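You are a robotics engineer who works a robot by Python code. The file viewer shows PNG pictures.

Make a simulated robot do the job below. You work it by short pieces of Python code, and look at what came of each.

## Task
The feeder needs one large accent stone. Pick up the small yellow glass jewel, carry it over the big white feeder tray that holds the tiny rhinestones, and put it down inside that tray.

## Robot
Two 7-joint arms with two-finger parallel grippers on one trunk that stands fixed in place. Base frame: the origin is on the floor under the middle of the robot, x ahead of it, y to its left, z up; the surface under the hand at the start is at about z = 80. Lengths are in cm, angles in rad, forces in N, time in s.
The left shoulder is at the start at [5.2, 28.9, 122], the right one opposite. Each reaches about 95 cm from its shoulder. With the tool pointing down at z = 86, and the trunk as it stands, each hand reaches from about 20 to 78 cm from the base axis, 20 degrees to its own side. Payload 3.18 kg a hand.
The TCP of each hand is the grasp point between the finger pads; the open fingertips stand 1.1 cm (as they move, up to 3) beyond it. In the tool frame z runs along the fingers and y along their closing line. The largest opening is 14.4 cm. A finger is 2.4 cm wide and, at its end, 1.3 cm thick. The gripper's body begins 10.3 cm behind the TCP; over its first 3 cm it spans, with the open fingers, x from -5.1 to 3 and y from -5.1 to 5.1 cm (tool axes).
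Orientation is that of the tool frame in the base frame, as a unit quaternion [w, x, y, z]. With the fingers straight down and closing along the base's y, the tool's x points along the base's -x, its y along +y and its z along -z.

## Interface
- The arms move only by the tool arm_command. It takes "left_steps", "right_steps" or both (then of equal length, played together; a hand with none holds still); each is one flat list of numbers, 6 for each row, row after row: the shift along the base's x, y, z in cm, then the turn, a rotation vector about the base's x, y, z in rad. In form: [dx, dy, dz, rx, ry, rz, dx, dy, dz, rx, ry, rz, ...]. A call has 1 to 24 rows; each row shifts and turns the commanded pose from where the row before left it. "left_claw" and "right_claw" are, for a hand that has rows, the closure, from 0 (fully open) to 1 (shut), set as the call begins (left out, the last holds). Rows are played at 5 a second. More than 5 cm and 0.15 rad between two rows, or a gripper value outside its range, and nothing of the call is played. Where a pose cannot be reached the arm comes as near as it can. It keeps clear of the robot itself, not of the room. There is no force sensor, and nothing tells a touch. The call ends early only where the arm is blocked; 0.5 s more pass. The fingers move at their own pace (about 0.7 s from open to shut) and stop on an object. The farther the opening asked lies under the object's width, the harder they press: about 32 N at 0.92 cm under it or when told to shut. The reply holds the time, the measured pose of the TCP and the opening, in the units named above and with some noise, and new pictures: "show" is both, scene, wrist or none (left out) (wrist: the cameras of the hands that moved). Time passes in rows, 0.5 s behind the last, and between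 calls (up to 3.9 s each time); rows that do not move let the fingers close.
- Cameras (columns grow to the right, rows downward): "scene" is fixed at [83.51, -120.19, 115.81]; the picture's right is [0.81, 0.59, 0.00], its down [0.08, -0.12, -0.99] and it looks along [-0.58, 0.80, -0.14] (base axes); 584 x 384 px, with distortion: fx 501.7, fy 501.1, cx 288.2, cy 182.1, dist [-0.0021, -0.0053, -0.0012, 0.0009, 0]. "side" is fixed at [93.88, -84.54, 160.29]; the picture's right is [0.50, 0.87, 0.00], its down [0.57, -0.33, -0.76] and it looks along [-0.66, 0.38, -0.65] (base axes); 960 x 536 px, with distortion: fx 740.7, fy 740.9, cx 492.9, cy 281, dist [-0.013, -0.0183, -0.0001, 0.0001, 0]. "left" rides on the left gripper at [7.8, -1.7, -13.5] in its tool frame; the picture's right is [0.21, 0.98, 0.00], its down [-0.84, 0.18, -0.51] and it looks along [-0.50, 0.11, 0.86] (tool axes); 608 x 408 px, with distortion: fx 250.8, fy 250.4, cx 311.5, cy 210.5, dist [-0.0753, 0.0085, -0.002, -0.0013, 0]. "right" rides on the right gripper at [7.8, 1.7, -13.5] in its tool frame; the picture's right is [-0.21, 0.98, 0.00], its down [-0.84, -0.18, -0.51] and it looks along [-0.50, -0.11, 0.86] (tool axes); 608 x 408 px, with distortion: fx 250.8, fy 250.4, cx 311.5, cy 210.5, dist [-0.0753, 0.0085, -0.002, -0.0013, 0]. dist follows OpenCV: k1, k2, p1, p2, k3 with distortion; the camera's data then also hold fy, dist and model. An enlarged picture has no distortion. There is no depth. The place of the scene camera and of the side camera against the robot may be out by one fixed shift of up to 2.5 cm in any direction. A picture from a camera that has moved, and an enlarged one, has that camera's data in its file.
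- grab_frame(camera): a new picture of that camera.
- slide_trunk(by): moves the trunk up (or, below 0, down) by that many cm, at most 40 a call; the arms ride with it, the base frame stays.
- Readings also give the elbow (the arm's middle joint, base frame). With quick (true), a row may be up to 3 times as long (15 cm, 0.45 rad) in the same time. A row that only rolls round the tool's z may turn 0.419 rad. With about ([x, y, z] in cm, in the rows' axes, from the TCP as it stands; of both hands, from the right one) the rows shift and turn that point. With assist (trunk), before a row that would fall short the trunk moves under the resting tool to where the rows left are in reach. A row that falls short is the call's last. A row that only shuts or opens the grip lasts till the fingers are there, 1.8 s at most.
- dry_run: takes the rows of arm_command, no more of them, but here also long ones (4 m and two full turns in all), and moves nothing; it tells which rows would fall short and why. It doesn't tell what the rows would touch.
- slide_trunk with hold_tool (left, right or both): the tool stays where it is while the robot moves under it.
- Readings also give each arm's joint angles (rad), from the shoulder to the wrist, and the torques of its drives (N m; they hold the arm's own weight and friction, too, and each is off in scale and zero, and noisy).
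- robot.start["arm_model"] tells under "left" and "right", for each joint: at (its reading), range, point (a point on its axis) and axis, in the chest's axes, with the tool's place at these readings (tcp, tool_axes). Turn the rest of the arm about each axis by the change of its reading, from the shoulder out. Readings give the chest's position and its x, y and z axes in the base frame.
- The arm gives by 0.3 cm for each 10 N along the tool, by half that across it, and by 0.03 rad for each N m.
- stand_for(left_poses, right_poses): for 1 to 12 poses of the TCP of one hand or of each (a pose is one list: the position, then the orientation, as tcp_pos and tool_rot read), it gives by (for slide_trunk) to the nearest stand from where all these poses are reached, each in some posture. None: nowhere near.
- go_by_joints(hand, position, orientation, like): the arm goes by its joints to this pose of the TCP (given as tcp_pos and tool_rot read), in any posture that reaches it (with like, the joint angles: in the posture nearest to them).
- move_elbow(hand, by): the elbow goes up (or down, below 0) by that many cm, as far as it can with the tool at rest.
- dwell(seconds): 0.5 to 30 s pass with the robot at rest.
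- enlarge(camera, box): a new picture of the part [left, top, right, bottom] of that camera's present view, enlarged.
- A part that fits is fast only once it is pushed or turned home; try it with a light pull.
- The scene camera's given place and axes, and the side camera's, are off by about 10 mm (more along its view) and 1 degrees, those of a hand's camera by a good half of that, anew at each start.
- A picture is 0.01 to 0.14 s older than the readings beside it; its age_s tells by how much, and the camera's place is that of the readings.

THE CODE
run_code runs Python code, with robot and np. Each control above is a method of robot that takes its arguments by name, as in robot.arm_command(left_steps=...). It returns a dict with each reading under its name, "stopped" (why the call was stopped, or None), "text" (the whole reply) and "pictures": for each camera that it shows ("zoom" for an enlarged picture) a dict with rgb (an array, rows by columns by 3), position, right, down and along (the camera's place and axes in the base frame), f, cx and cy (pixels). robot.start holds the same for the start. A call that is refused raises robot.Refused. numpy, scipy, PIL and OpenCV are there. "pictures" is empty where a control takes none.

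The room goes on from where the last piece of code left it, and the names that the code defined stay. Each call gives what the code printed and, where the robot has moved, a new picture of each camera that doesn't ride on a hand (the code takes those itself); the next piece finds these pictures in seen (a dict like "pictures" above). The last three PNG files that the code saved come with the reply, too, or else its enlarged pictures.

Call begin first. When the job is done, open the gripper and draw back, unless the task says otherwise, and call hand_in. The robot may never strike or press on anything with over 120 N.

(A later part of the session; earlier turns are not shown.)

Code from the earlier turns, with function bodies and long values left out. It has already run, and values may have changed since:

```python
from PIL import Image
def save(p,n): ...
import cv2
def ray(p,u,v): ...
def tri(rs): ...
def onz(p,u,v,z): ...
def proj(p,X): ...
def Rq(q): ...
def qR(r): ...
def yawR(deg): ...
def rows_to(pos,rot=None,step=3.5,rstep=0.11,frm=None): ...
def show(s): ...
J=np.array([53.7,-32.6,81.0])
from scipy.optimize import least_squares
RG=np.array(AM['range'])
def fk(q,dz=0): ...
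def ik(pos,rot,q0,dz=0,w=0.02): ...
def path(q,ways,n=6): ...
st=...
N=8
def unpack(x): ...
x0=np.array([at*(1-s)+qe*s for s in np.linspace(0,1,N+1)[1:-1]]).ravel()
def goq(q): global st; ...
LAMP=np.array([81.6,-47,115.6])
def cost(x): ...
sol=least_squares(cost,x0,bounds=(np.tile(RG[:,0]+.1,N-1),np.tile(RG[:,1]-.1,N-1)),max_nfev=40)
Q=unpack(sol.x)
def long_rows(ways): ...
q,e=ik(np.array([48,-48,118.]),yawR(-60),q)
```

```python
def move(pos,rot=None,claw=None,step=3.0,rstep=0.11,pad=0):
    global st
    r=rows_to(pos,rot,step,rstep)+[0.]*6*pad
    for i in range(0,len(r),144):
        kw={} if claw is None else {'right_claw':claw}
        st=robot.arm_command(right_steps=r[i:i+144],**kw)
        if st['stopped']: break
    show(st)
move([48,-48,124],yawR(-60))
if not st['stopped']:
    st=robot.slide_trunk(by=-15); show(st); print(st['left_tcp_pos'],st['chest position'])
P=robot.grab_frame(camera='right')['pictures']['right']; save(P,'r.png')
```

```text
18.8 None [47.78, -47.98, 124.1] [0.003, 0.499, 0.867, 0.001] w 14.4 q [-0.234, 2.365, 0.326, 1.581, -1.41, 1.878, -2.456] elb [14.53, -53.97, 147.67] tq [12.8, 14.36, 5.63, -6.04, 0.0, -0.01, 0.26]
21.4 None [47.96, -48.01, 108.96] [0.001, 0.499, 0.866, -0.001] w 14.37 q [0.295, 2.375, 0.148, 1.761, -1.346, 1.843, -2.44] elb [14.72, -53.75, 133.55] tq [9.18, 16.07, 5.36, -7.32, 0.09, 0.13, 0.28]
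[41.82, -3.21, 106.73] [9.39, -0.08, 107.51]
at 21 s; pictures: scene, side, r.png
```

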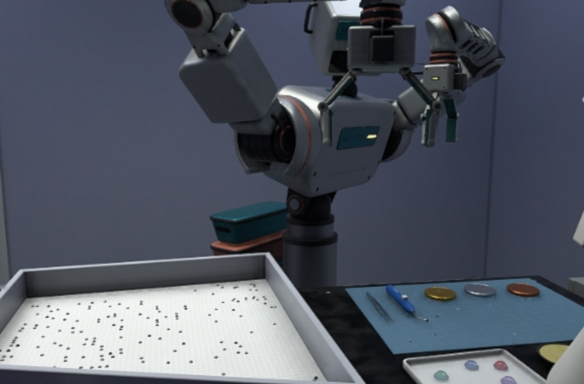

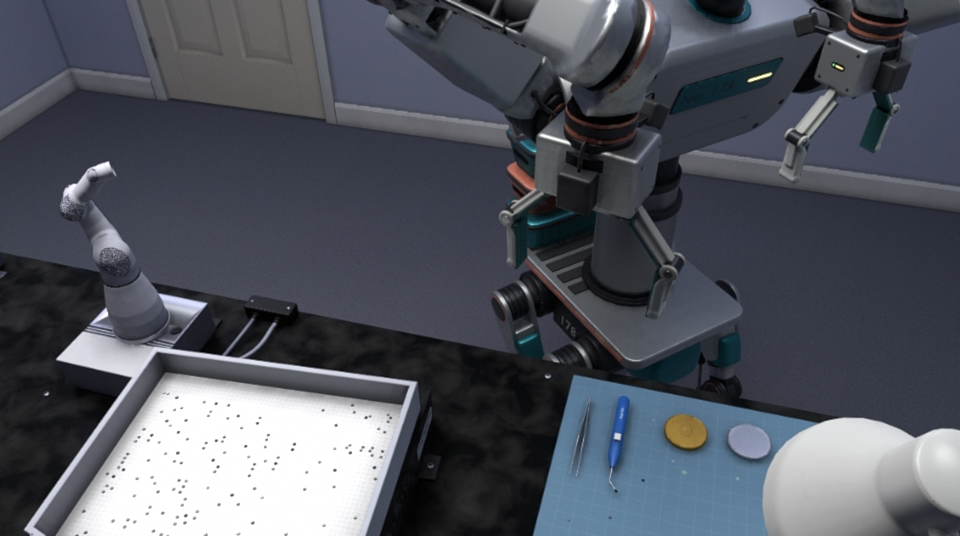

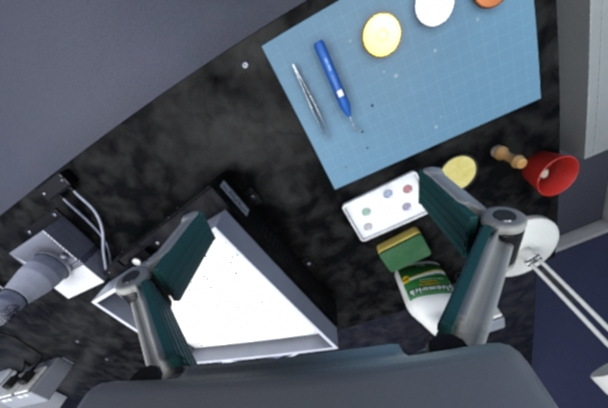

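```python
views=[]
def zoom_at(cam,X,half,name=None):
    P=robot.grab_frame(camera=cam)['pictures'][cam]
    u,v=proj(P,X);H,W=P['rgb'].shape[:2];hv=half*H/W
    u=np.clip(u,half,W-half);v=np.clip(v,hv,H-hv)
    Z=robot.enlarge(camera=cam,box=[int(round(u-half)),int(round(v-hv)),int(round(u+half)),int(round(v+hv))])['pictures']['zoom']
    if name: save(Z,name)
    return P,Z
print(robot.dry_run(right_steps=long_rows([([53.7,-32.6,100],yawR(-60)),([53.7,-32.6,84],yawR(-60)),([53.7,-32.6,104],yawR(-60)),([41,-80,104],yawR(-110)),([41,-80,92],yawR(-110))]))['text'])
for i,p in enumerate(([50,-26.5,94],[57,-38.5,94],[53.7,-32.6,90])):
    if i==0: move([50,-30,102],yawR(-60))
    move(p,yawR(-60),pad=2)
    if st['stopped']: break
    P,Z=zoom_at('right',J,52,f'v{i}.png'); views.append((st,P,Z)); print(proj(Z,J))
```

```text
every row is in reach
23.4 None [49.98, -29.94, 102.2] [0.0, 0.499, 0.866, -0.001] w 14.4 q [-0.105, 2.396, 0.698, 1.979, -1.347, 1.658, -1.798] elb [25.0, -51.82, 131.57] tq [11.87, 8.74, 5.38, -6.09, 0.01, -0.03, 0.3]
25.1 None [50.08, -26.5, 93.93] [0.0, 0.5, 0.866, 0.0] w 14.4 q [-0.333, 2.402, 0.785, 2.084, -1.443, 1.471, -1.539] elb [29.99, -51.57, 128.36] tq [13.77, 6.97, 5.12, -5.07, -0.09, -0.11, 0.26]
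[300.19 202.55]
26.9 None [56.95, -38.5, 93.83] [0.0, 0.5, 0.866, 0.001] w 14.38 q [-0.311, 2.293, 0.618, 1.813, -1.501, 1.571, -1.953] elb [28.43, -55.04, 125.85] tq [15.81, 11.41, 6.41, -4.28, -0.15, 0.06, 0.32]
[303.89 210.19]
28.2 None [53.63, -32.58, 89.96] [0.0, 0.5, 0.866, 0.0] w 14.38 q [-0.365, 2.325, 0.661, 1.997, -1.51, 1.433, -1.686] elb [29.67, -54.22, 125.55] tq [14.71, 8.65, 6.23, -4.18, 0.01, 0.08, 0.2]
[301.36 205.45]
at 28 s; pictures: scene, side, v0.png, v1.png, v2.png
```

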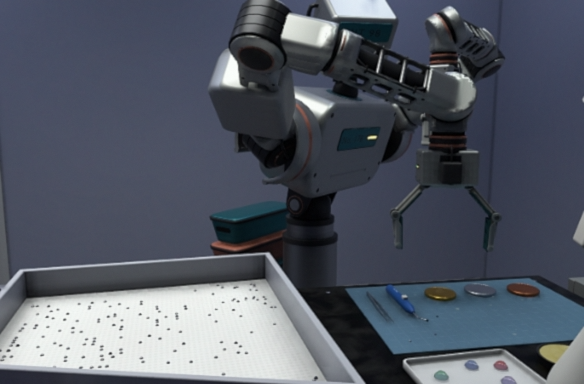

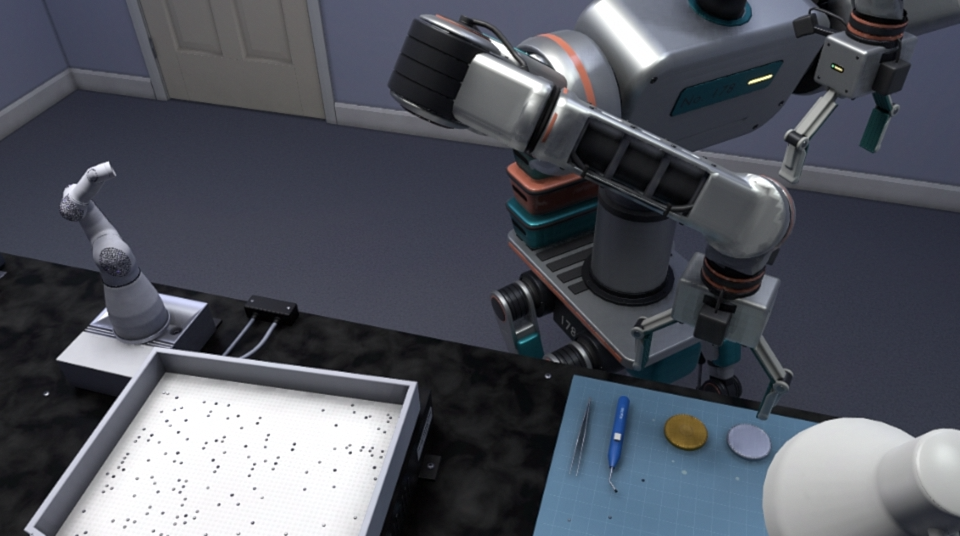

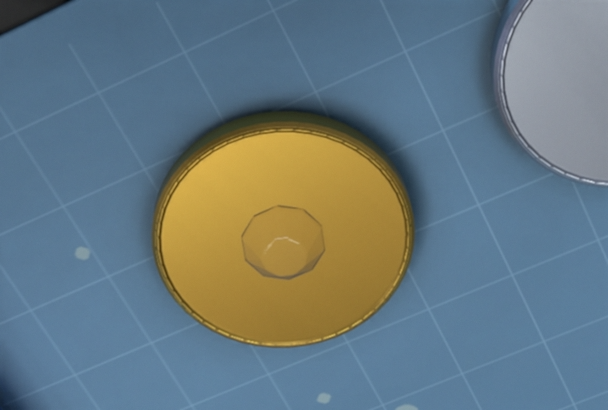

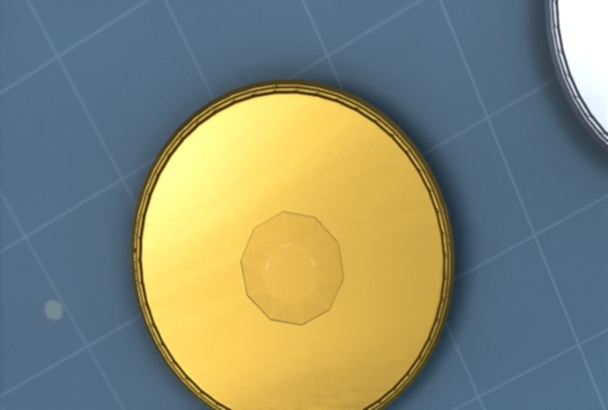

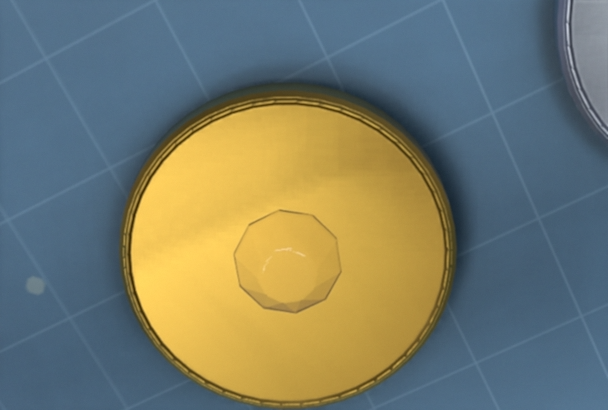

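```python
cs=[(283.5,242.5),(292.3,268),(287.5,261)]
Jw,err=tri([ray(v[2],*c) for v,c in zip(views,cs)]);print(Jw,err)
verts=[(280.5,210),(310,214),(336,236),(341.5,268),(326,298),(296,313),(263,308),(239,286),(234,254),(251,224)]
V=np.array([onz(views[2][2],*v,Jw[2]) for v in verts]);c=V.mean(0);print(c)
print([(round(np.linalg.norm(v-c),2),round(np.degrees(np.arctan2(*(v-c)[[1,0]])))) for v in V])
st=robot.arm_command(right_steps=[0.]*6*6,right_claw=0.8);show(st)
T=np.array(st['right_tcp_pos'])
P,Z=zoom_at('right',T+[0,0,-2],80,'a.png')
Ps,Zs=zoom_at('scene',T+[0,0,-3],49,'b.png')
Pd,Zd=zoom_at('side',T+[0,0,-3],80,'c.png')
for z in (Z,Zs,Zd): print(proj(z,T),proj(z,T+[0,0,-3]),z['f'])
```

```text
[ 53.73 -33.52  81.13] [0.08, 0.05, 0.03]
[ 53.77 -33.53  81.13]
[(np.float64(0.89), 115), (np.float64(0.89), 84), (np.float64(0.9), 47), (np.float64(0.89), 11), (np.float64(0.9), -27), (np.float64(0.92), -64), (np.float64(0.92), -99), (np.float64(0.91), -134), (np.float64(0.89), -171), (np.float64(0.87), 150)]
30.6 None [53.62, -32.59, 89.96] [0.0, 0.5, 0.866, 0.0] w 2.89 q [-0.365, 2.323, 0.661, 1.997, -1.51, 1.433, -1.686] elb [29.67, -54.22, 125.55] tq [15.04, 9.24, 6.01, -4.1, -0.03, 0.02, 0.34]
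[301.93 259.34] [302.42 182.08] 938.4
[296.9   98.59] [292.68 193.45] 2986.8
[501.88 174.34] [476.79 267.63] 4421.3
at 31 s; pictures: scene, side, a.png, b.png, c.png
```

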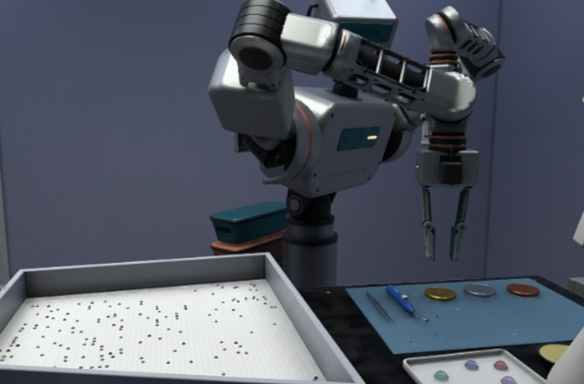

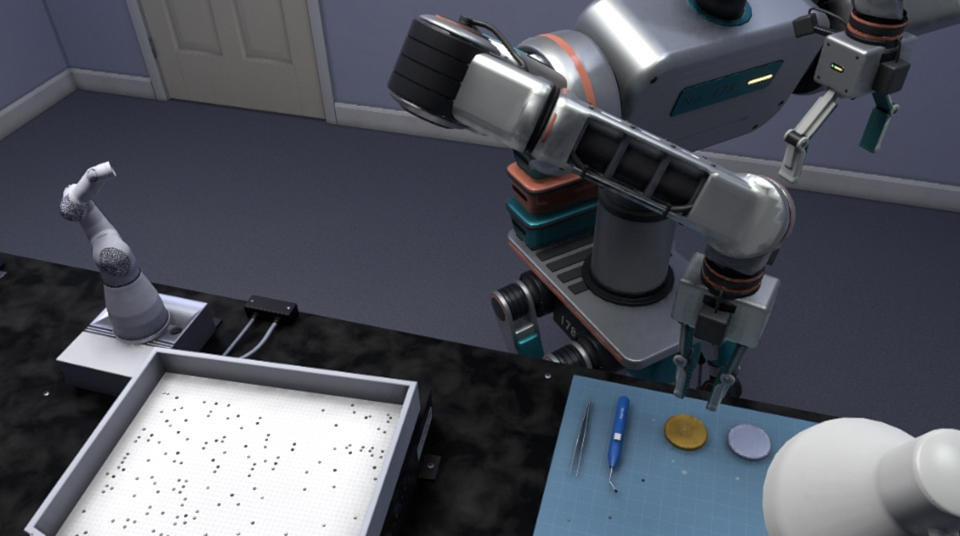

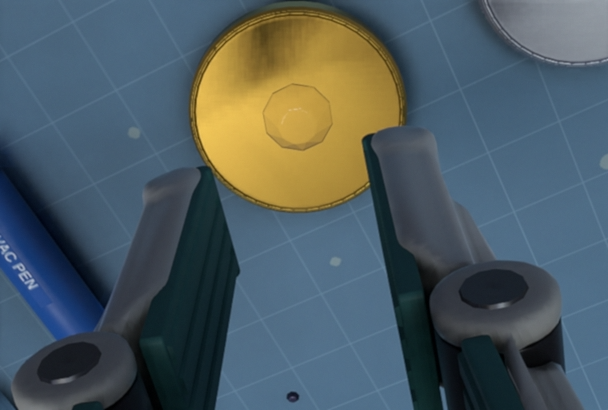

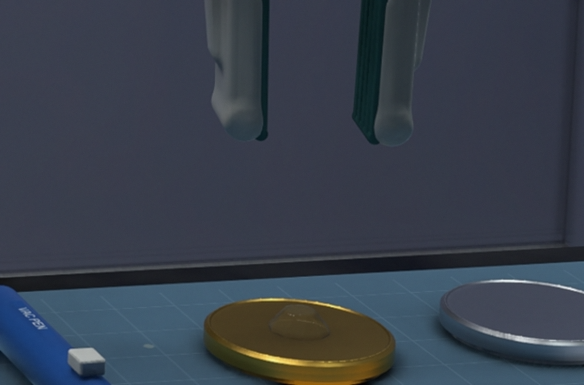

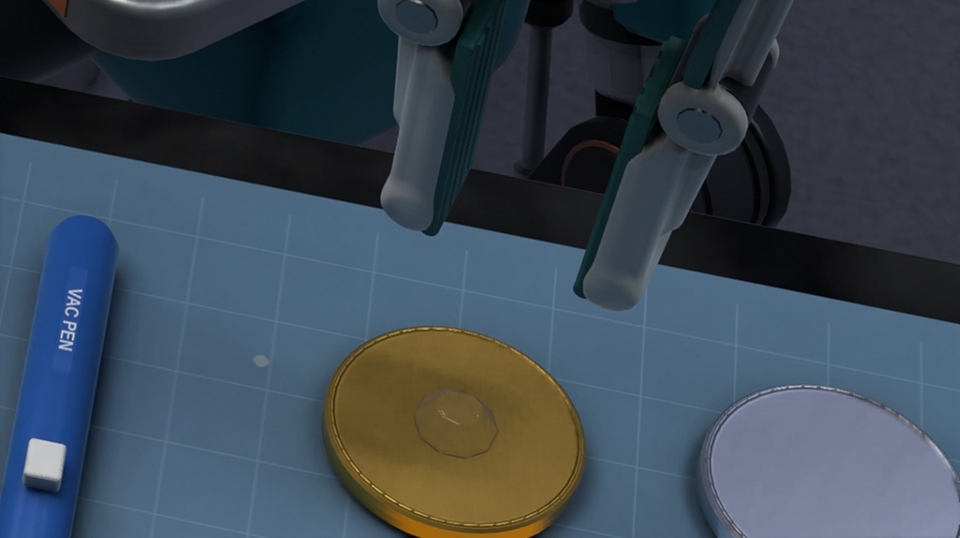

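```python
a,ea=tri([ray(Zs,263,140),ray(Zd,433,235)]);b,eb=tri([ray(Zs,374,144),ray(Zd,578,296)])
j,ej=tri([ray(Zs,300,326),ray(Zd,456,424)])
print(a,ea,b,eb,j,ej,np.linalg.norm(a-b))
Rm=Rq(st['right_tool_rot']).as_matrix()
print('jewel from near-corner midpoint (tool axes)',Rm.T@(j-(a+b)/2))
for x in (1.2,-1.2):
    for y in (-1.445,1.445): print(x,y,proj(Z,T+Rm@[x,y,2.9]))
# wrist: tip corners from known gap
o,d1=ray(Z,208,167);_,d2=ray(Z,364,135);_,d3=ray(Z,240,273)
d1,d2,d3=[Rm.T@d for d in(d1,d2,d3)];ot=Rm.T@(o-T)
for zt in (2.4,2.7,3.0,3.3,3.6):
    print(zt,[ot+d*(zt-ot[2])/d[2] for d in (d1,d2,d3)])
print('jewel in tool',Rm.T@(Jw-T))
Image.fromarray(Z['rgb'][100:320,160:440]).resize((1120,880),Image.BICUBIC).save('a.png')
Image.fromarray(Zs['rgb'][80:385,180:440]).resize((780,915),Image.BICUBIC).save('b.png')
```

```text
[ 53.36 -34.17  88.9 ] [0.19, 0.19] [ 56.18 -32.7   88.95] [0.13, 0.13] [ 54.33 -33.04  82.93] [0.16, 0.16] 3.1814405564407333
jewel from near-corner midpoint (tool axes) [ 0.55 -0.18  6.  ]
1.2 -1.445 [214.02 142.31]
1.2 1.445 [365.1  112.04]
-1.2 -1.445 [244.69 250.84]
-1.2 1.445 [386.59 224.29]
2.4 [array([ 0.94, -1.58,  2.4 ]), array([0.96, 1.36, 2.4 ]), array([-1.4 , -1.56,  2.4 ])]
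2.7 [array([ 0.82, -1.64,  2.7 ]), array([0.84, 1.35, 2.7 ]), array([-1.57, -1.62,  2.7 ])]
3.0 [array([ 0.69, -1.71,  3.  ]), array([0.71, 1.34, 3.  ]), array([-1.74, -1.68,  3.  ])]
3.3 [array([ 0.57, -1.77,  3.3 ]), array([0.59, 1.34, 3.3 ]), array([-1.91, -1.74,  3.3 ])]
3.6 [array([ 0.44, -1.83,  3.6 ]), array([0.46, 1.33, 3.6 ]), array([-2.08, -1.8 ,  3.6 ])]
jewel in tool [-0.86 -0.37  8.83]
at 31 s; pictures: a.png, b.png
```

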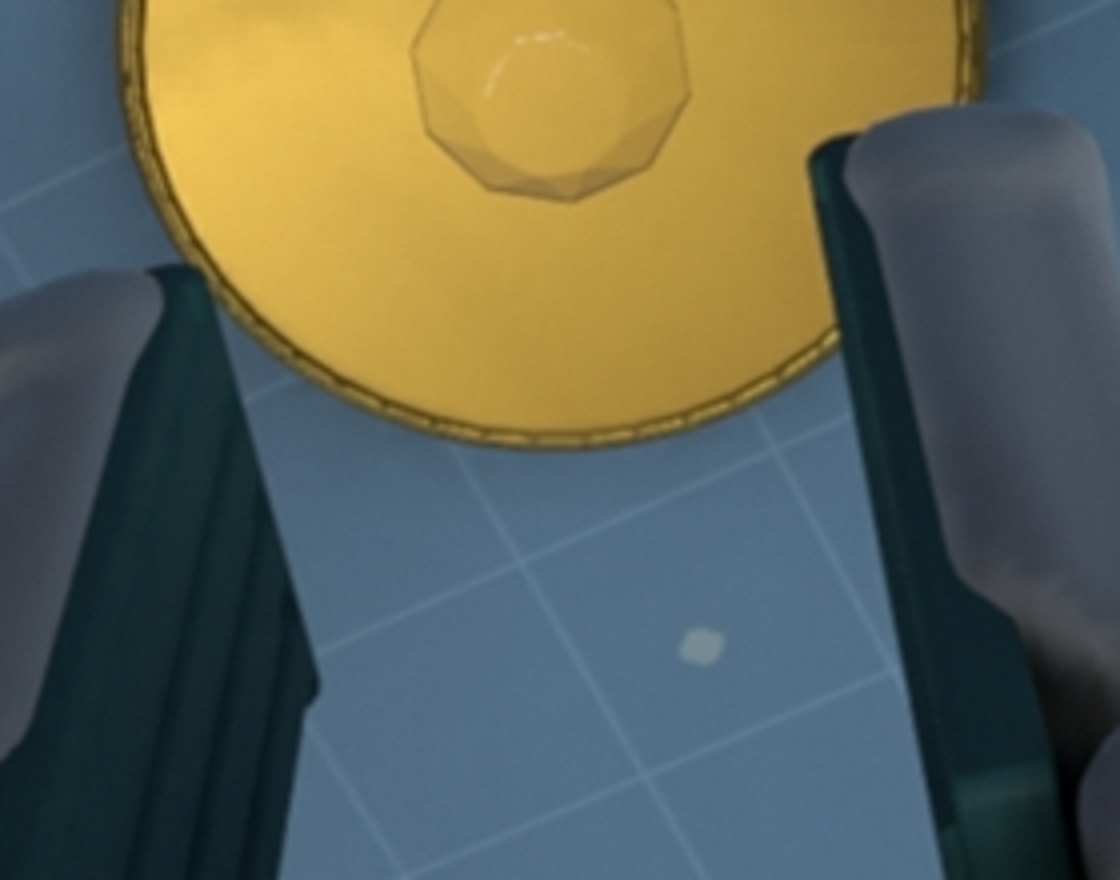

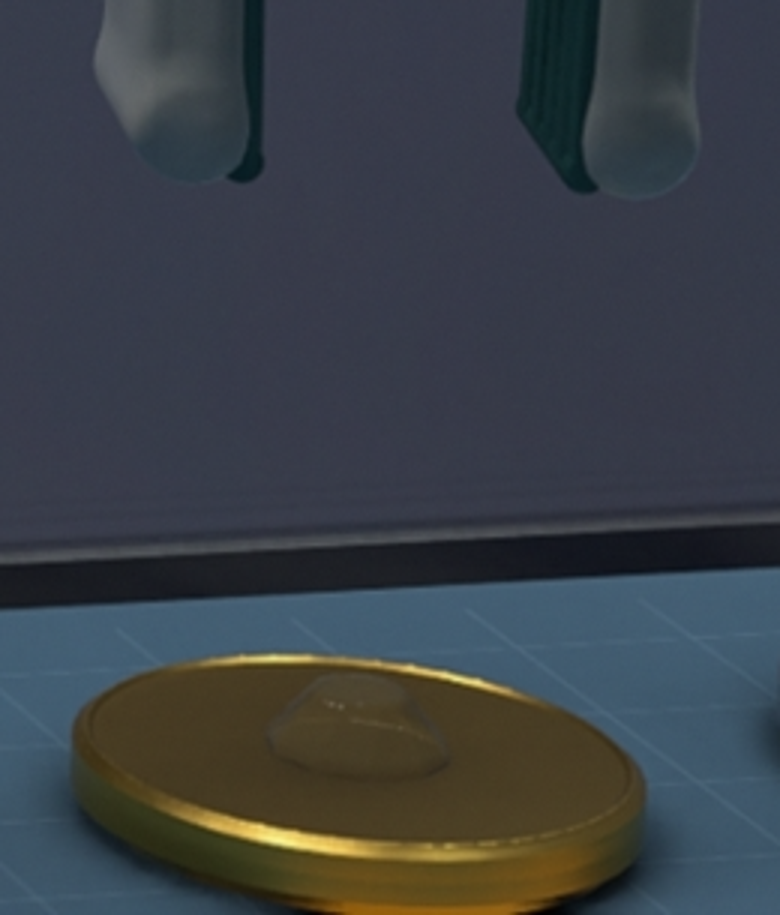

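```python
G=np.array([53.72,-33.17])
move([*G,85.2],yawR(-60),claw=0.82,step=1.0,pad=3)
def look():
    global Z,Zs,Zd,T
    T=np.array(st['right_tcp_pos'])
    _,Z=zoom_at('right',T+[0,0,-2.6],55,'a.png')
    _,Zs=zoom_at('scene',T+[0.4,0.5,-1.3],30,'b.png')
    _,Zd=zoom_at('side',T+[0.4,0.5,-1.3],50,'c.png')
look()
```

```text
32.3 None [53.75, -33.15, 85.36] [0.0, 0.5, 0.866, 0.0] w 2.59 q [-0.452, 2.309, 0.644, 2.014, -1.569, 1.342, -1.621] elb [31.15, -54.58, 123.51] tq [14.91, 8.07, 5.76, -3.53, -0.11, -0.19, 0.32]
at 32 s; pictures: scene, side, a.png, b.png, c.png
```

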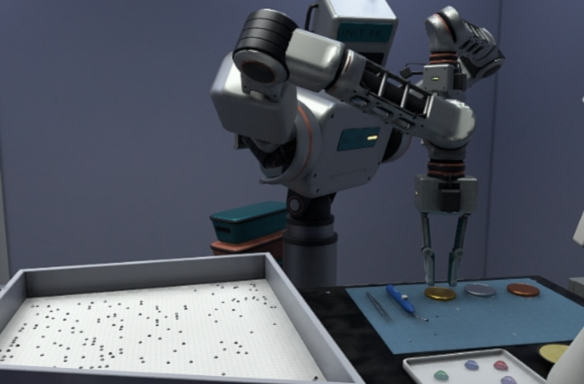

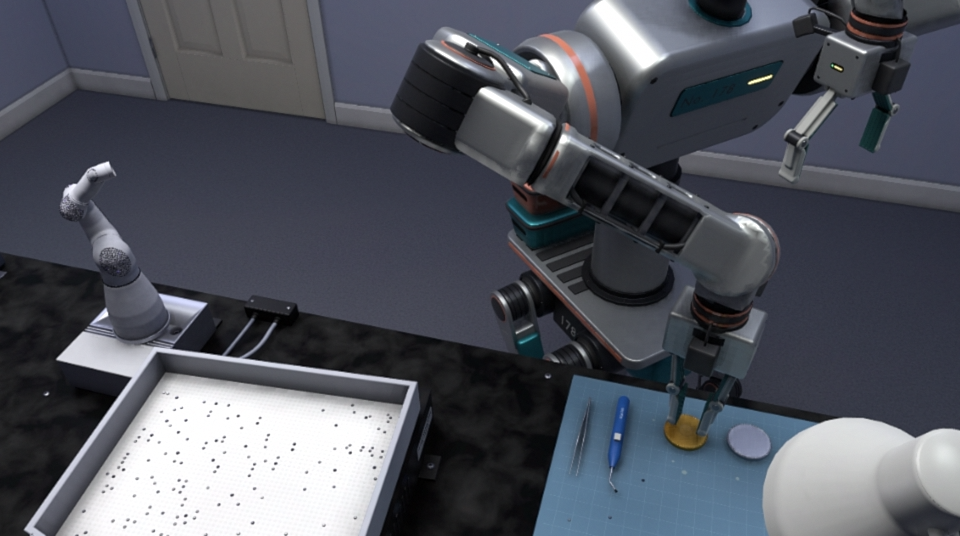

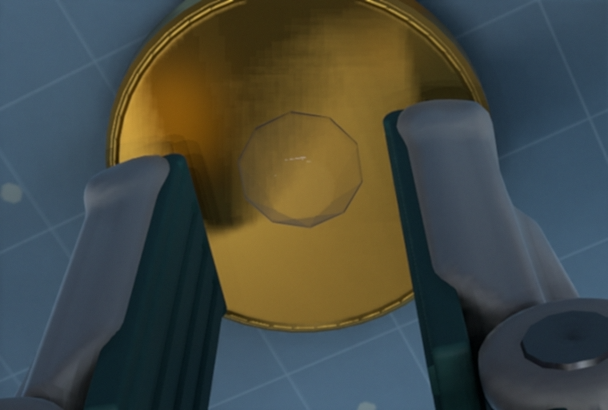

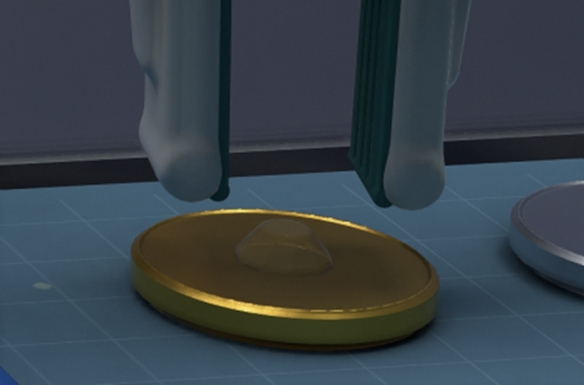

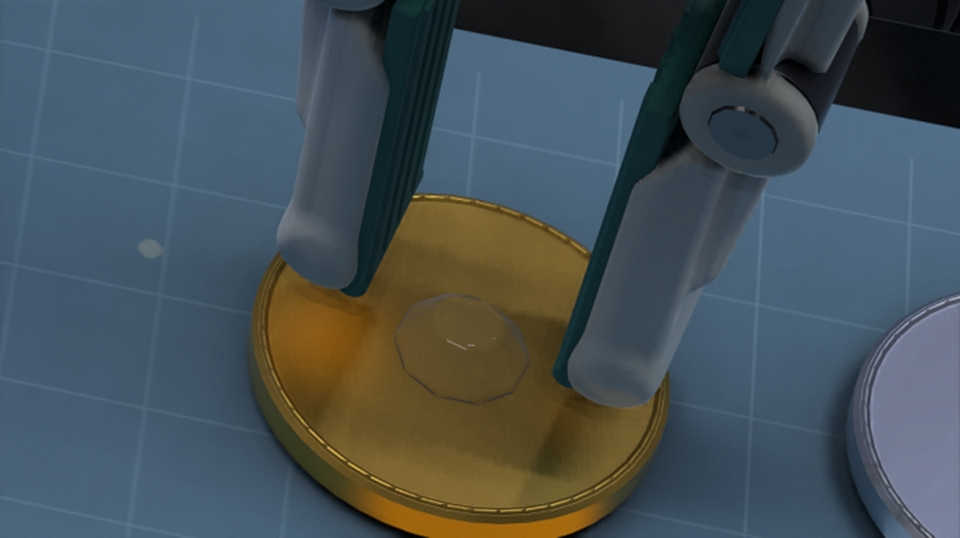

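```python
a,ea=tri([ray(Zs,223,201),ray(Zd,356,296)]);b,eb=tri([ray(Zs,383,208),ray(Zd,559,386)])
j,ej=tri([ray(Zs,285,254),ray(Zd,462,348)])
Rm=Rq(st['right_tool_rot']).as_matrix()
print(a,ea,b,eb,j,ej,np.linalg.norm(a-b),Rm.T@(j-(a+b)/2))
print('wrist jewel',tri([ray(v[2],*c) for v,c in zip(views,cs)]+[ray(Z,301,169)]))
def avg(n=5):
    global st
    ps=[];ts=[]
    for i in range(n):
        st=robot.dwell(seconds=0.5);ps.append(st['right_tcp_pos']);ts.append(st['right_joint torques'])
    print('pos',np.round(np.mean(ps,0),3),'sd',np.std(ps,0),'tq',np.mean(ts,0),'sd',np.std(ts,0),'w',st['right_grip_width'])
    return np.mean(ps,0),np.mean(ts,0)
p0,t0=avg(6)
q=np.array(st['right_joint angles'])
print('dz/dq (m/rad)',[(round((fk(q+1e-4*np.eye(7)[i])[0]-fk(q)[0])[2]/1e-2,3)) for i in range(7)])
```

```text
[ 53.62 -34.56  84.27] [0.16, 0.16] [ 56.16 -33.23  84.3 ] [0.13, 0.13] [ 54.3  -33.    82.91] [0.16, 0.16] 2.874629512405515 [ 1.07 -0.06  1.37]
wrist jewel (array([ 53.74, -33.52,  81.06]), [0.1, 0.03, 0.04, 0.08])
pos [ 53.76 -33.15  85.36] sd [0. 0. 0.] tq [15.62  8.67  6.24 -3.63 -0.02  0.01  0.29] sd [0.12 0.3  0.2  0.17 0.02 0.03 0.02] w 2.59
dz/dq (m/rad) [np.float64(0.468), np.float64(0.038), np.float64(0.333), np.float64(-0.236), np.float64(-0.051), np.float64(-0.058), np.float64(-0.0)]
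at 35 s; pictures: scene, side
```

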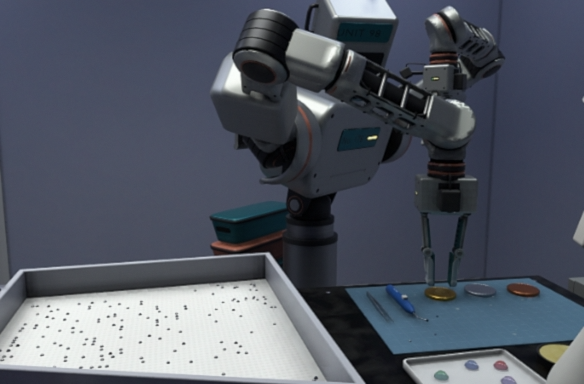

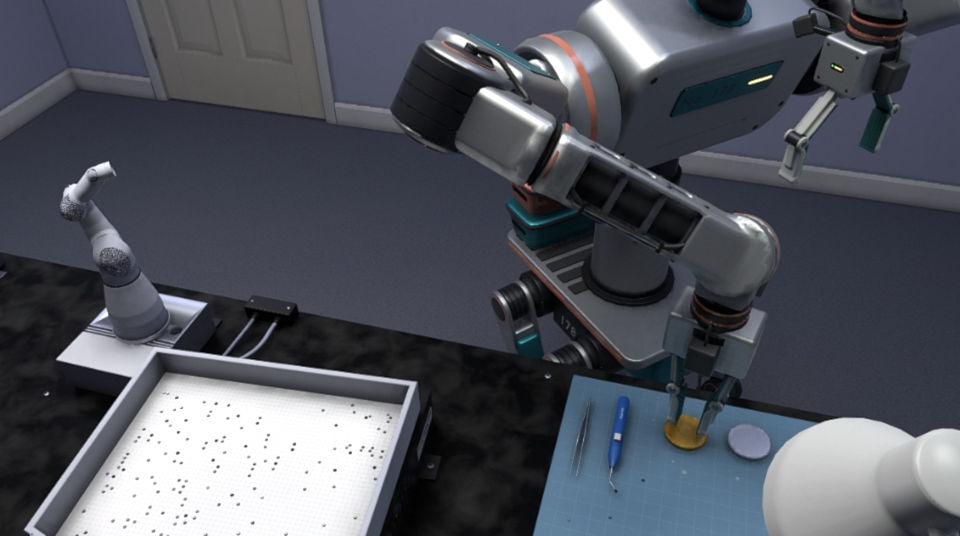

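```python
def nudge(d,n=1,claw=None,pad=2):
    global st
    kw={} if claw is None else {'right_claw':claw}
    st=robot.arm_command(right_steps=([float(v)/n for v in d]+[0.,0.,0.])*n+[0.]*6*pad,**kw)
    print(d,st['stopped'],st['right_tcp_pos'],st['right_tool_rot'],'w',st['right_grip_width'],'tq',st['right_joint torques'])
nudge([-0.04,-0.02,-0.8],3)
for k in range(5):
    z0=st['right_tcp_pos'][2]
    nudge([0,0,-0.12])
    if st['right_joint torques'][0]<13.3: break
look()
```

```text
[-0.04, -0.02, -0.8] None [53.65, -33.24, 84.61] [0.0, 0.5, 0.866, 0.0] w 2.59 tq [15.68, 8.11, 6.25, -2.97, -0.19, -0.03, 0.28]
[0, 0, -0.12] None [53.71, -33.36, 84.42] [0.0, 0.5, 0.866, 0.001] w 2.59 tq [14.93, 8.86, 6.34, -3.61, -0.05, -0.06, 0.35]
[0, 0, -0.12] None [53.78, -33.29, 84.43] [0.0, 0.5, 0.866, 0.0] w 2.59 tq [15.2, 9.3, 6.32, -3.71, -0.09, -0.04, 0.35]
[0, 0, -0.12] None [53.68, -33.24, 84.04] [0.0, 0.5, 0.866, 0.001] w 2.59 tq [14.98, 8.86, 5.93, -3.5, -0.12, -0.11, 0.35]
[0, 0, -0.12] None [53.68, -33.24, 84.04] [0.0, 0.5, 0.866, 0.0] w 2.59 tq [15.42, 8.34, 6.09, -3.29, -0.07, 0.04, 0.27]
[0, 0, -0.12] None [53.63, -33.02, 83.92] [0.0, 0.5, 0.866, 0.001] w 2.59 tq [15.05, 9.46, 6.19, -3.09, -0.12, -0.08, 0.3]
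at 40 s; pictures: scene, side, a.png, b.png, c.png
```

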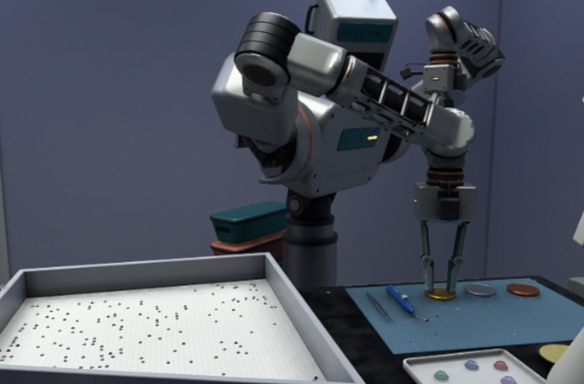

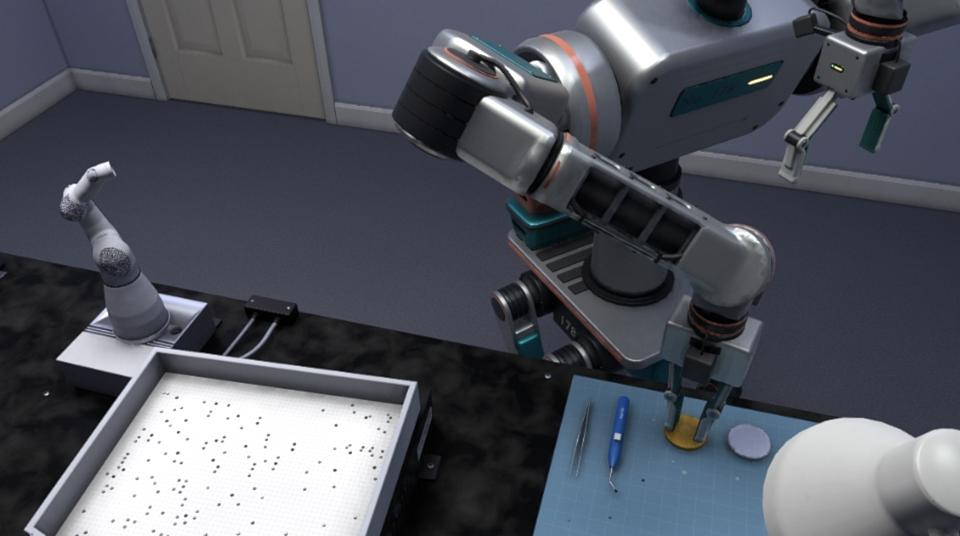

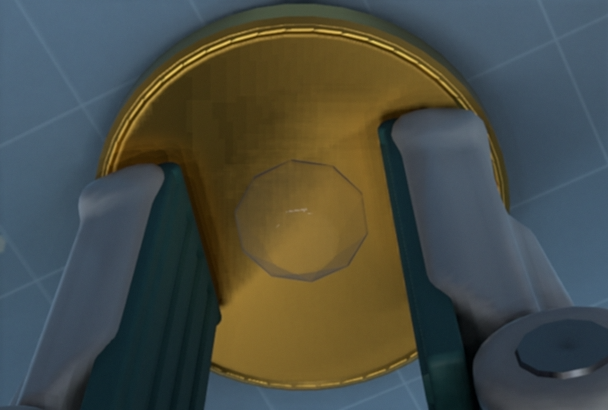

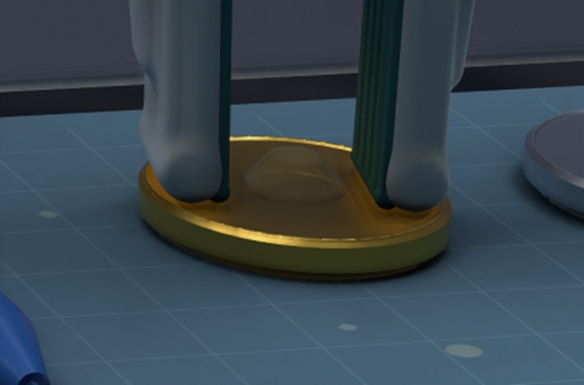

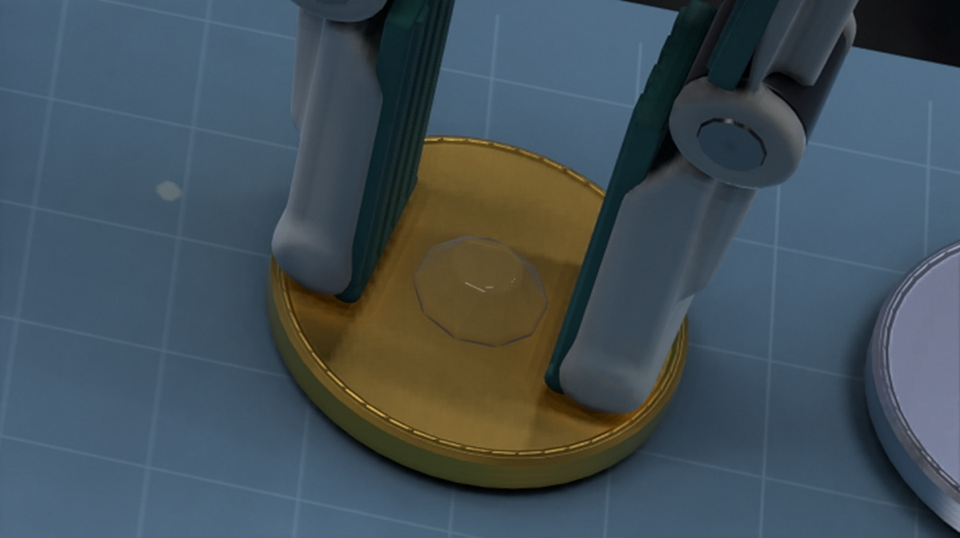

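```python
BOX=[410,268,474,310]
def sz(): return robot.enlarge(camera='scene',box=BOX)['pictures']['zoom']
def shift(A,B,roi):
    x0,y0,x1,y1=roi
    a=cv2.cvtColor(A['rgb'],cv2.COLOR_RGB2GRAY).astype(np.float32);b=cv2.cvtColor(B['rgb'],cv2.COLOR_RGB2GRAY).astype(np.float32)
    m=24;r=cv2.matchTemplate(b[y0-m:y1+m,x0-m:x1+m],a[y0:y1,x0:x1],cv2.TM_CCOEFF_NORMED)
    iy,ix=np.unravel_index(r.argmax(),r.shape)
    def sub(l,c,h): return 0.5*(l-h)/(l-2*c+h)
    try: return np.array([ix-m+sub(*r[iy,ix-1:ix+2]),iy-m+sub(*r[iy-1:iy+2,ix])])
    except Exception: return np.array([ix-m,iy-m])
A=sz();save(A,'a.png');print(A['f']/98.5*0.94,'px per cm')
for k in range(4):
    nudge([0,0,-0.07]);B=sz()
    print('   finger shift',shift(A,B,(120,60,230,190)),shift(A,B,(340,60,450,190)))
    if st['right_joint torques'][0]<13.8: break
save(B,'b.png')
```

```text
43.6474923857868 px per cm
[0, 0, -0.07] None [53.69, -33.27, 83.92] [0.0, 0.5, 0.866, 0.0] w 2.59 tq [14.65, 8.93, 6.22, -3.03, -0.06, -0.02, 0.34]
   finger shift [-0.17  0.34] [-0.02  0.11]
[0, 0, -0.07] None [53.69, -33.27, 83.92] [0.0, 0.5, 0.866, 0.0] w 2.59 tq [13.87, 9.1, 5.9, -3.38, 0.1, -0.05, 0.26]
   finger shift [-0.17  0.35] [-0.06  0.1 ]
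[0, 0, -0.07] None [53.69, -33.26, 83.92] [0.0, 0.5, 0.866, 0.0] w 2.59 tq [14.87, 8.31, 5.5, -3.16, 0.03, -0.05, 0.2]
   finger shift [-0.16  0.34] [-0.04  0.1 ]
[0, 0, -0.07] None [53.7, -33.27, 83.92] [0.0, 0.5, 0.866, 0.001] w 2.59 tq [14.31, 7.64, 4.73, -4.13, -0.5, -0.11, 0.24]
   finger shift [-0.1   0.38] [0.05 0.16]
at 43 s; pictures: scene, side, a.png, b.png
```

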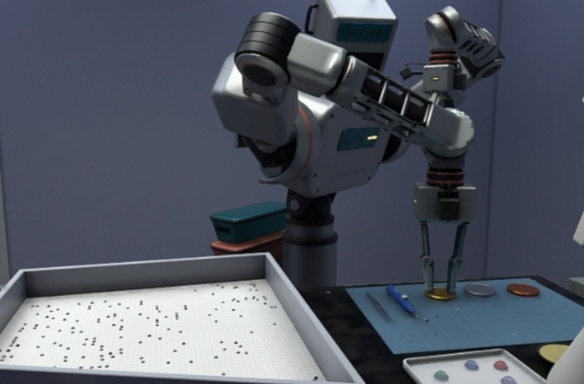

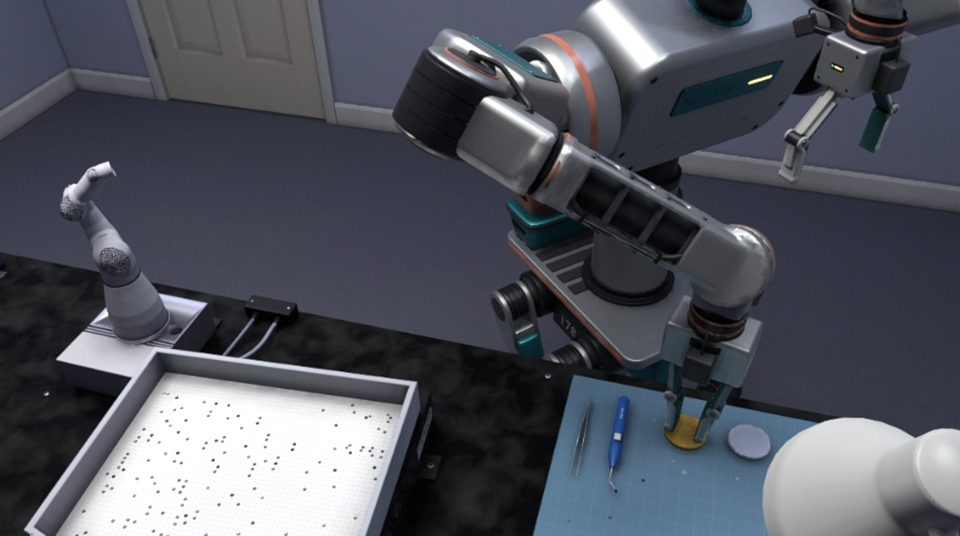

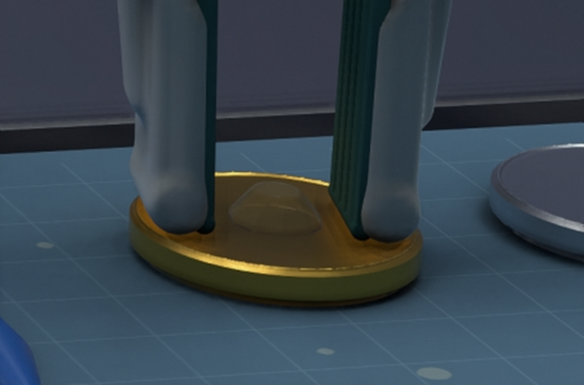

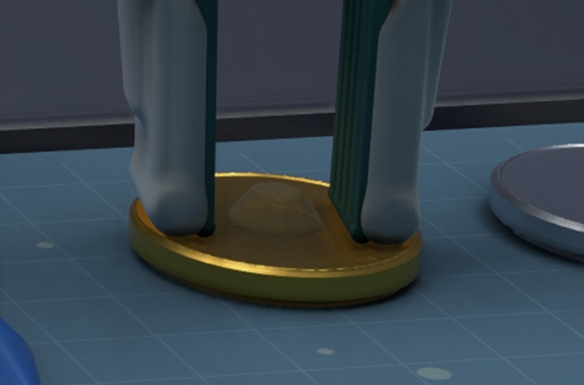

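```python
print('tips',shift(A,B,(150,195,216,245)),shift(A,B,(345,200,415,250)),'upper',shift(A,B,(110,30,170,100)))
p1,t1=avg(3)
nudge([0,0,0.1]);C=sz();print('tips',shift(B,C,(150,195,216,245)),shift(B,C,(345,200,415,250)))
nudge([0,0,0],claw=1-2.1/14.4,pad=3)
nudge([0,0,0],claw=1-1.3/14.4,pad=5)
look()
```

```text
tips [0.01 2.62] [-0.35  2.85] upper [-0.11  3.48]
pos [ 53.7  -33.27  83.92] sd [0. 0. 0.] tq [14.01  8.07  4.5  -3.5  -0.53 -0.17  0.3 ] sd [0.26 0.16 0.15 0.34 0.02 0.02 0.06] w 2.59
[0, 0, 0.1] None [53.72, -33.3, 83.93] [0.0, 0.5, 0.866, 0.001] w 2.59 tq [14.59, 7.77, 5.51, -3.81, -0.43, -0.12, 0.34]
tips [0.89 0.48] [0.89 0.47]
[0, 0, 0] None [53.74, -33.32, 83.89] [0.0, 0.5, 0.866, 0.0] w 2.09 tq [14.82, 9.11, 5.92, -3.22, 0.19, -0.02, 0.25]
[0, 0, 0] None [53.68, -33.25, 84.08] [0.0, 0.5, 0.866, 0.0] w 1.46 tq [14.86, 7.81, 5.79, -3.4, -0.18, -0.05, 0.27]
at 48 s; pictures: scene, side, a.png, b.png, c.png
```

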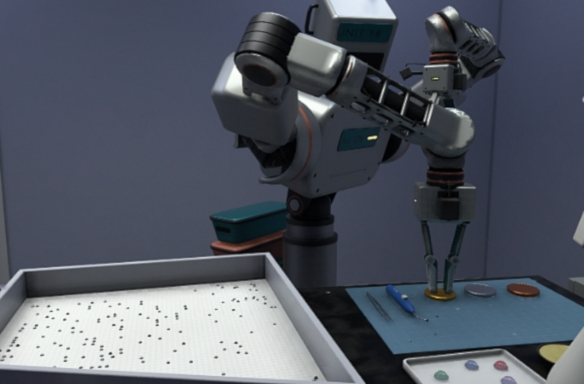

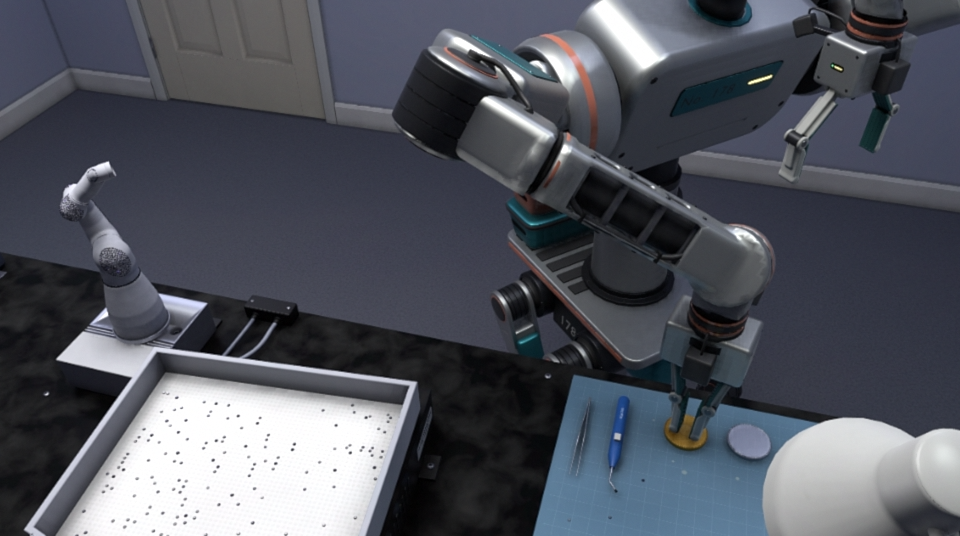

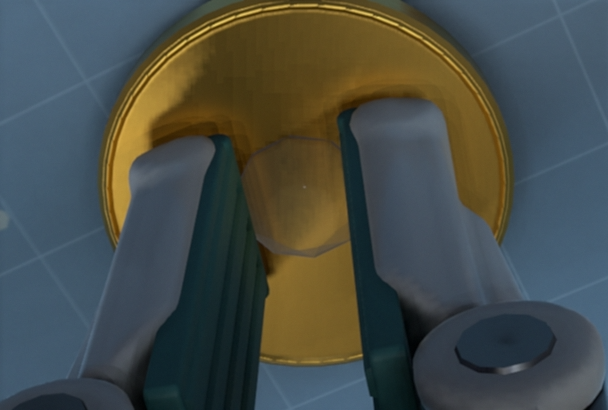

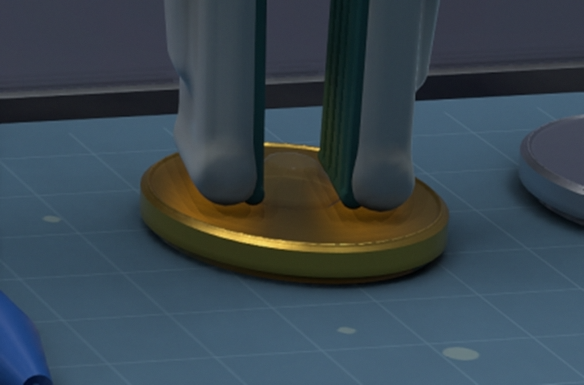

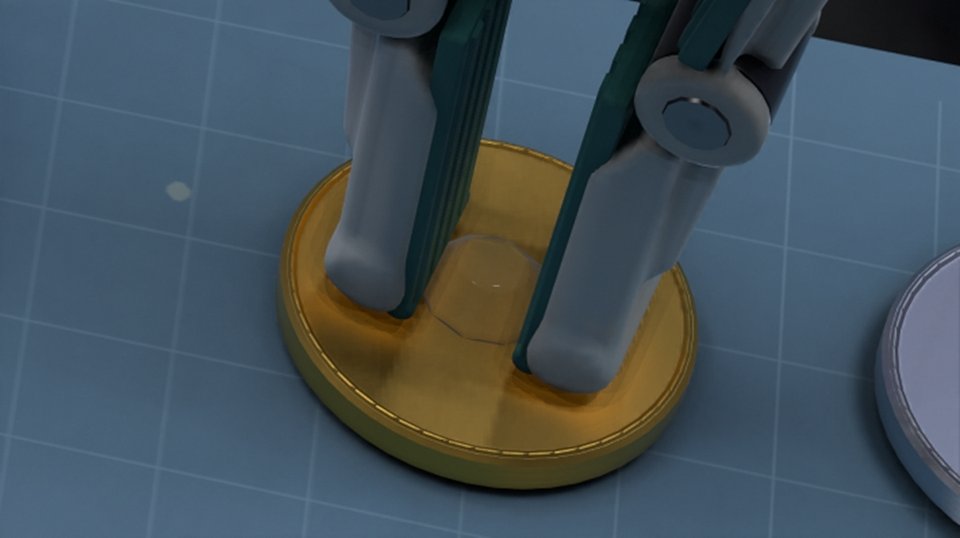

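```python
nudge([0,0,1.5],5)
look()
```

```text
[0, 0, 1.5] None [53.67, -33.38, 85.27] [0.0, 0.5, 0.866, 0.0] w 1.27 tq [16.49, 9.22, 6.18, -3.8, 0.14, 0.05, 0.27]
at 49 s; pictures: scene, side, a.png, b.png, c.png
```

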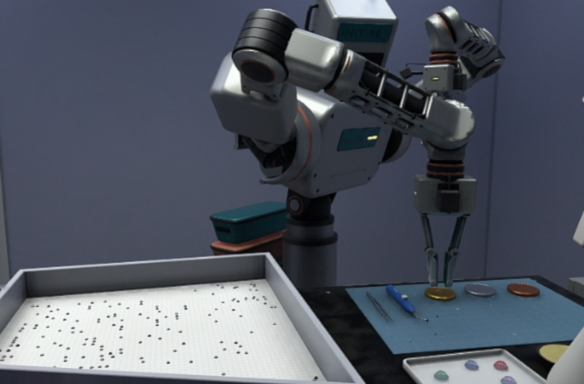

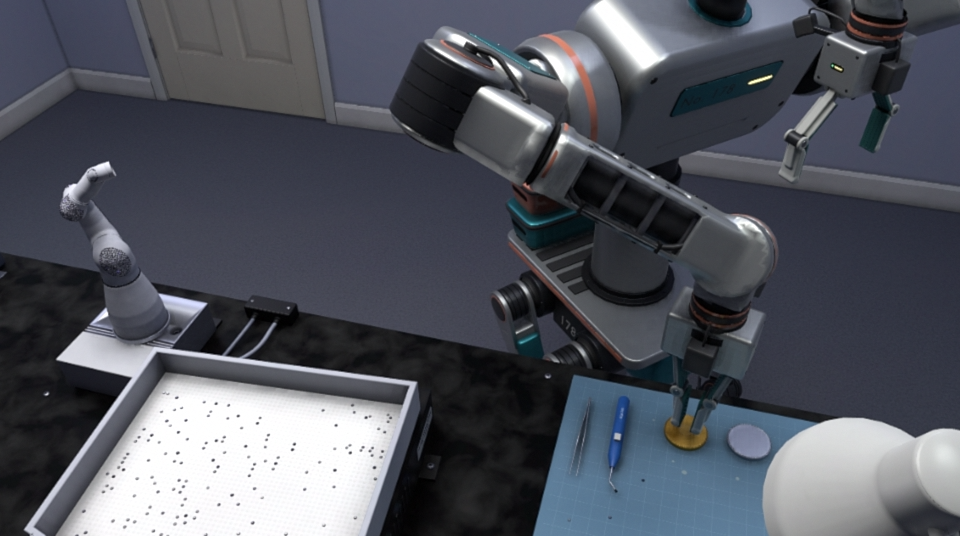

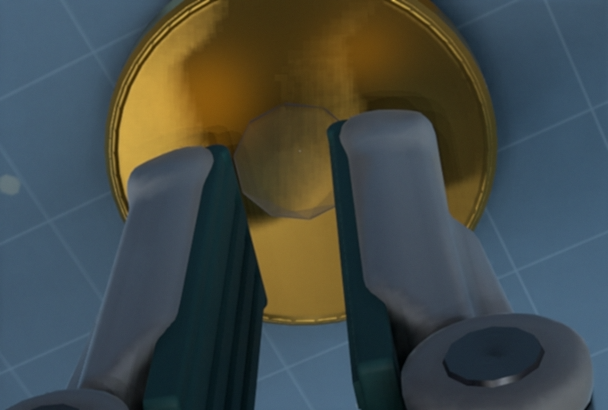

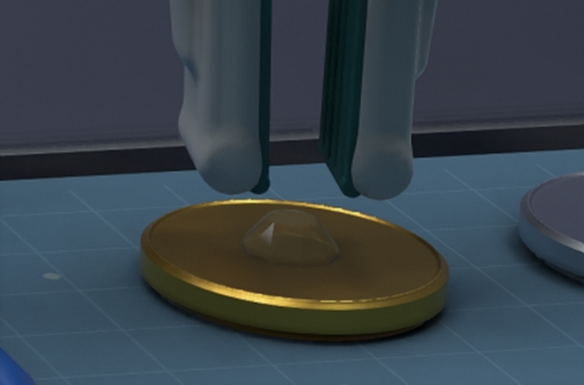

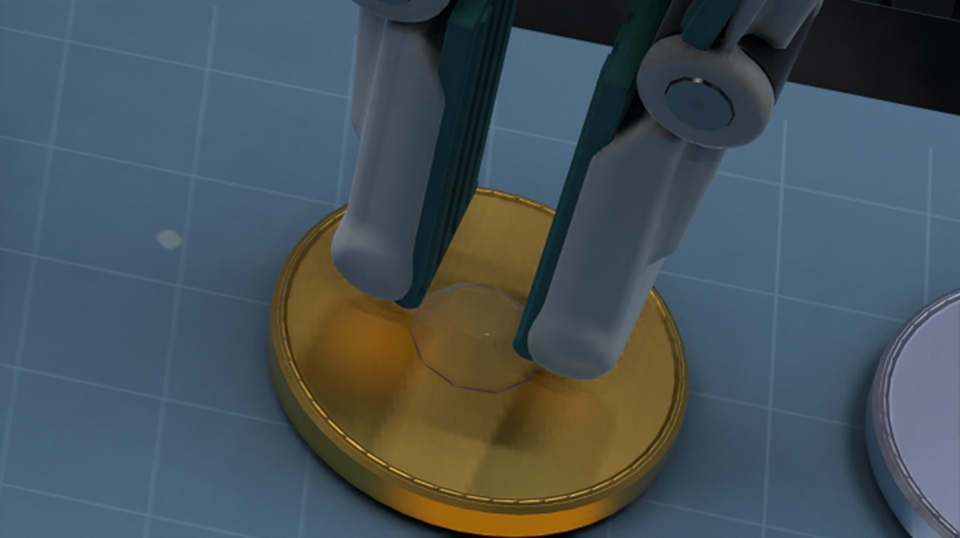

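```python
def big(cam,box,name,n=4,scale=2,stretch=True):
    ims=[robot.enlarge(camera=cam,box=box)['pictures']['zoom'] for i in range(n)]
    m=np.mean([i['rgb'].astype(float) for i in ims],0)
    if stretch:
        lo,hi=np.percentile(m,1),np.percentile(m,99.5);m=np.clip((m-lo)/(hi-lo),0,1)**0.8*255
    im=Image.fromarray(m.astype(np.uint8));im.resize((int(im.width*scale),int(im.height*scale)),Image.BICUBIC).save(name)
    return ims[-1]
Za=big('scene',[425,278,457,299],'a.png',scale=1.7)
Zb=big('scene',[430,356,514,384],'b.png',scale=2)
print(Za['f'],Zb['f'])
```

```text
7549.1 3480.1
at 49 s; pictures: a.png, b.png
```

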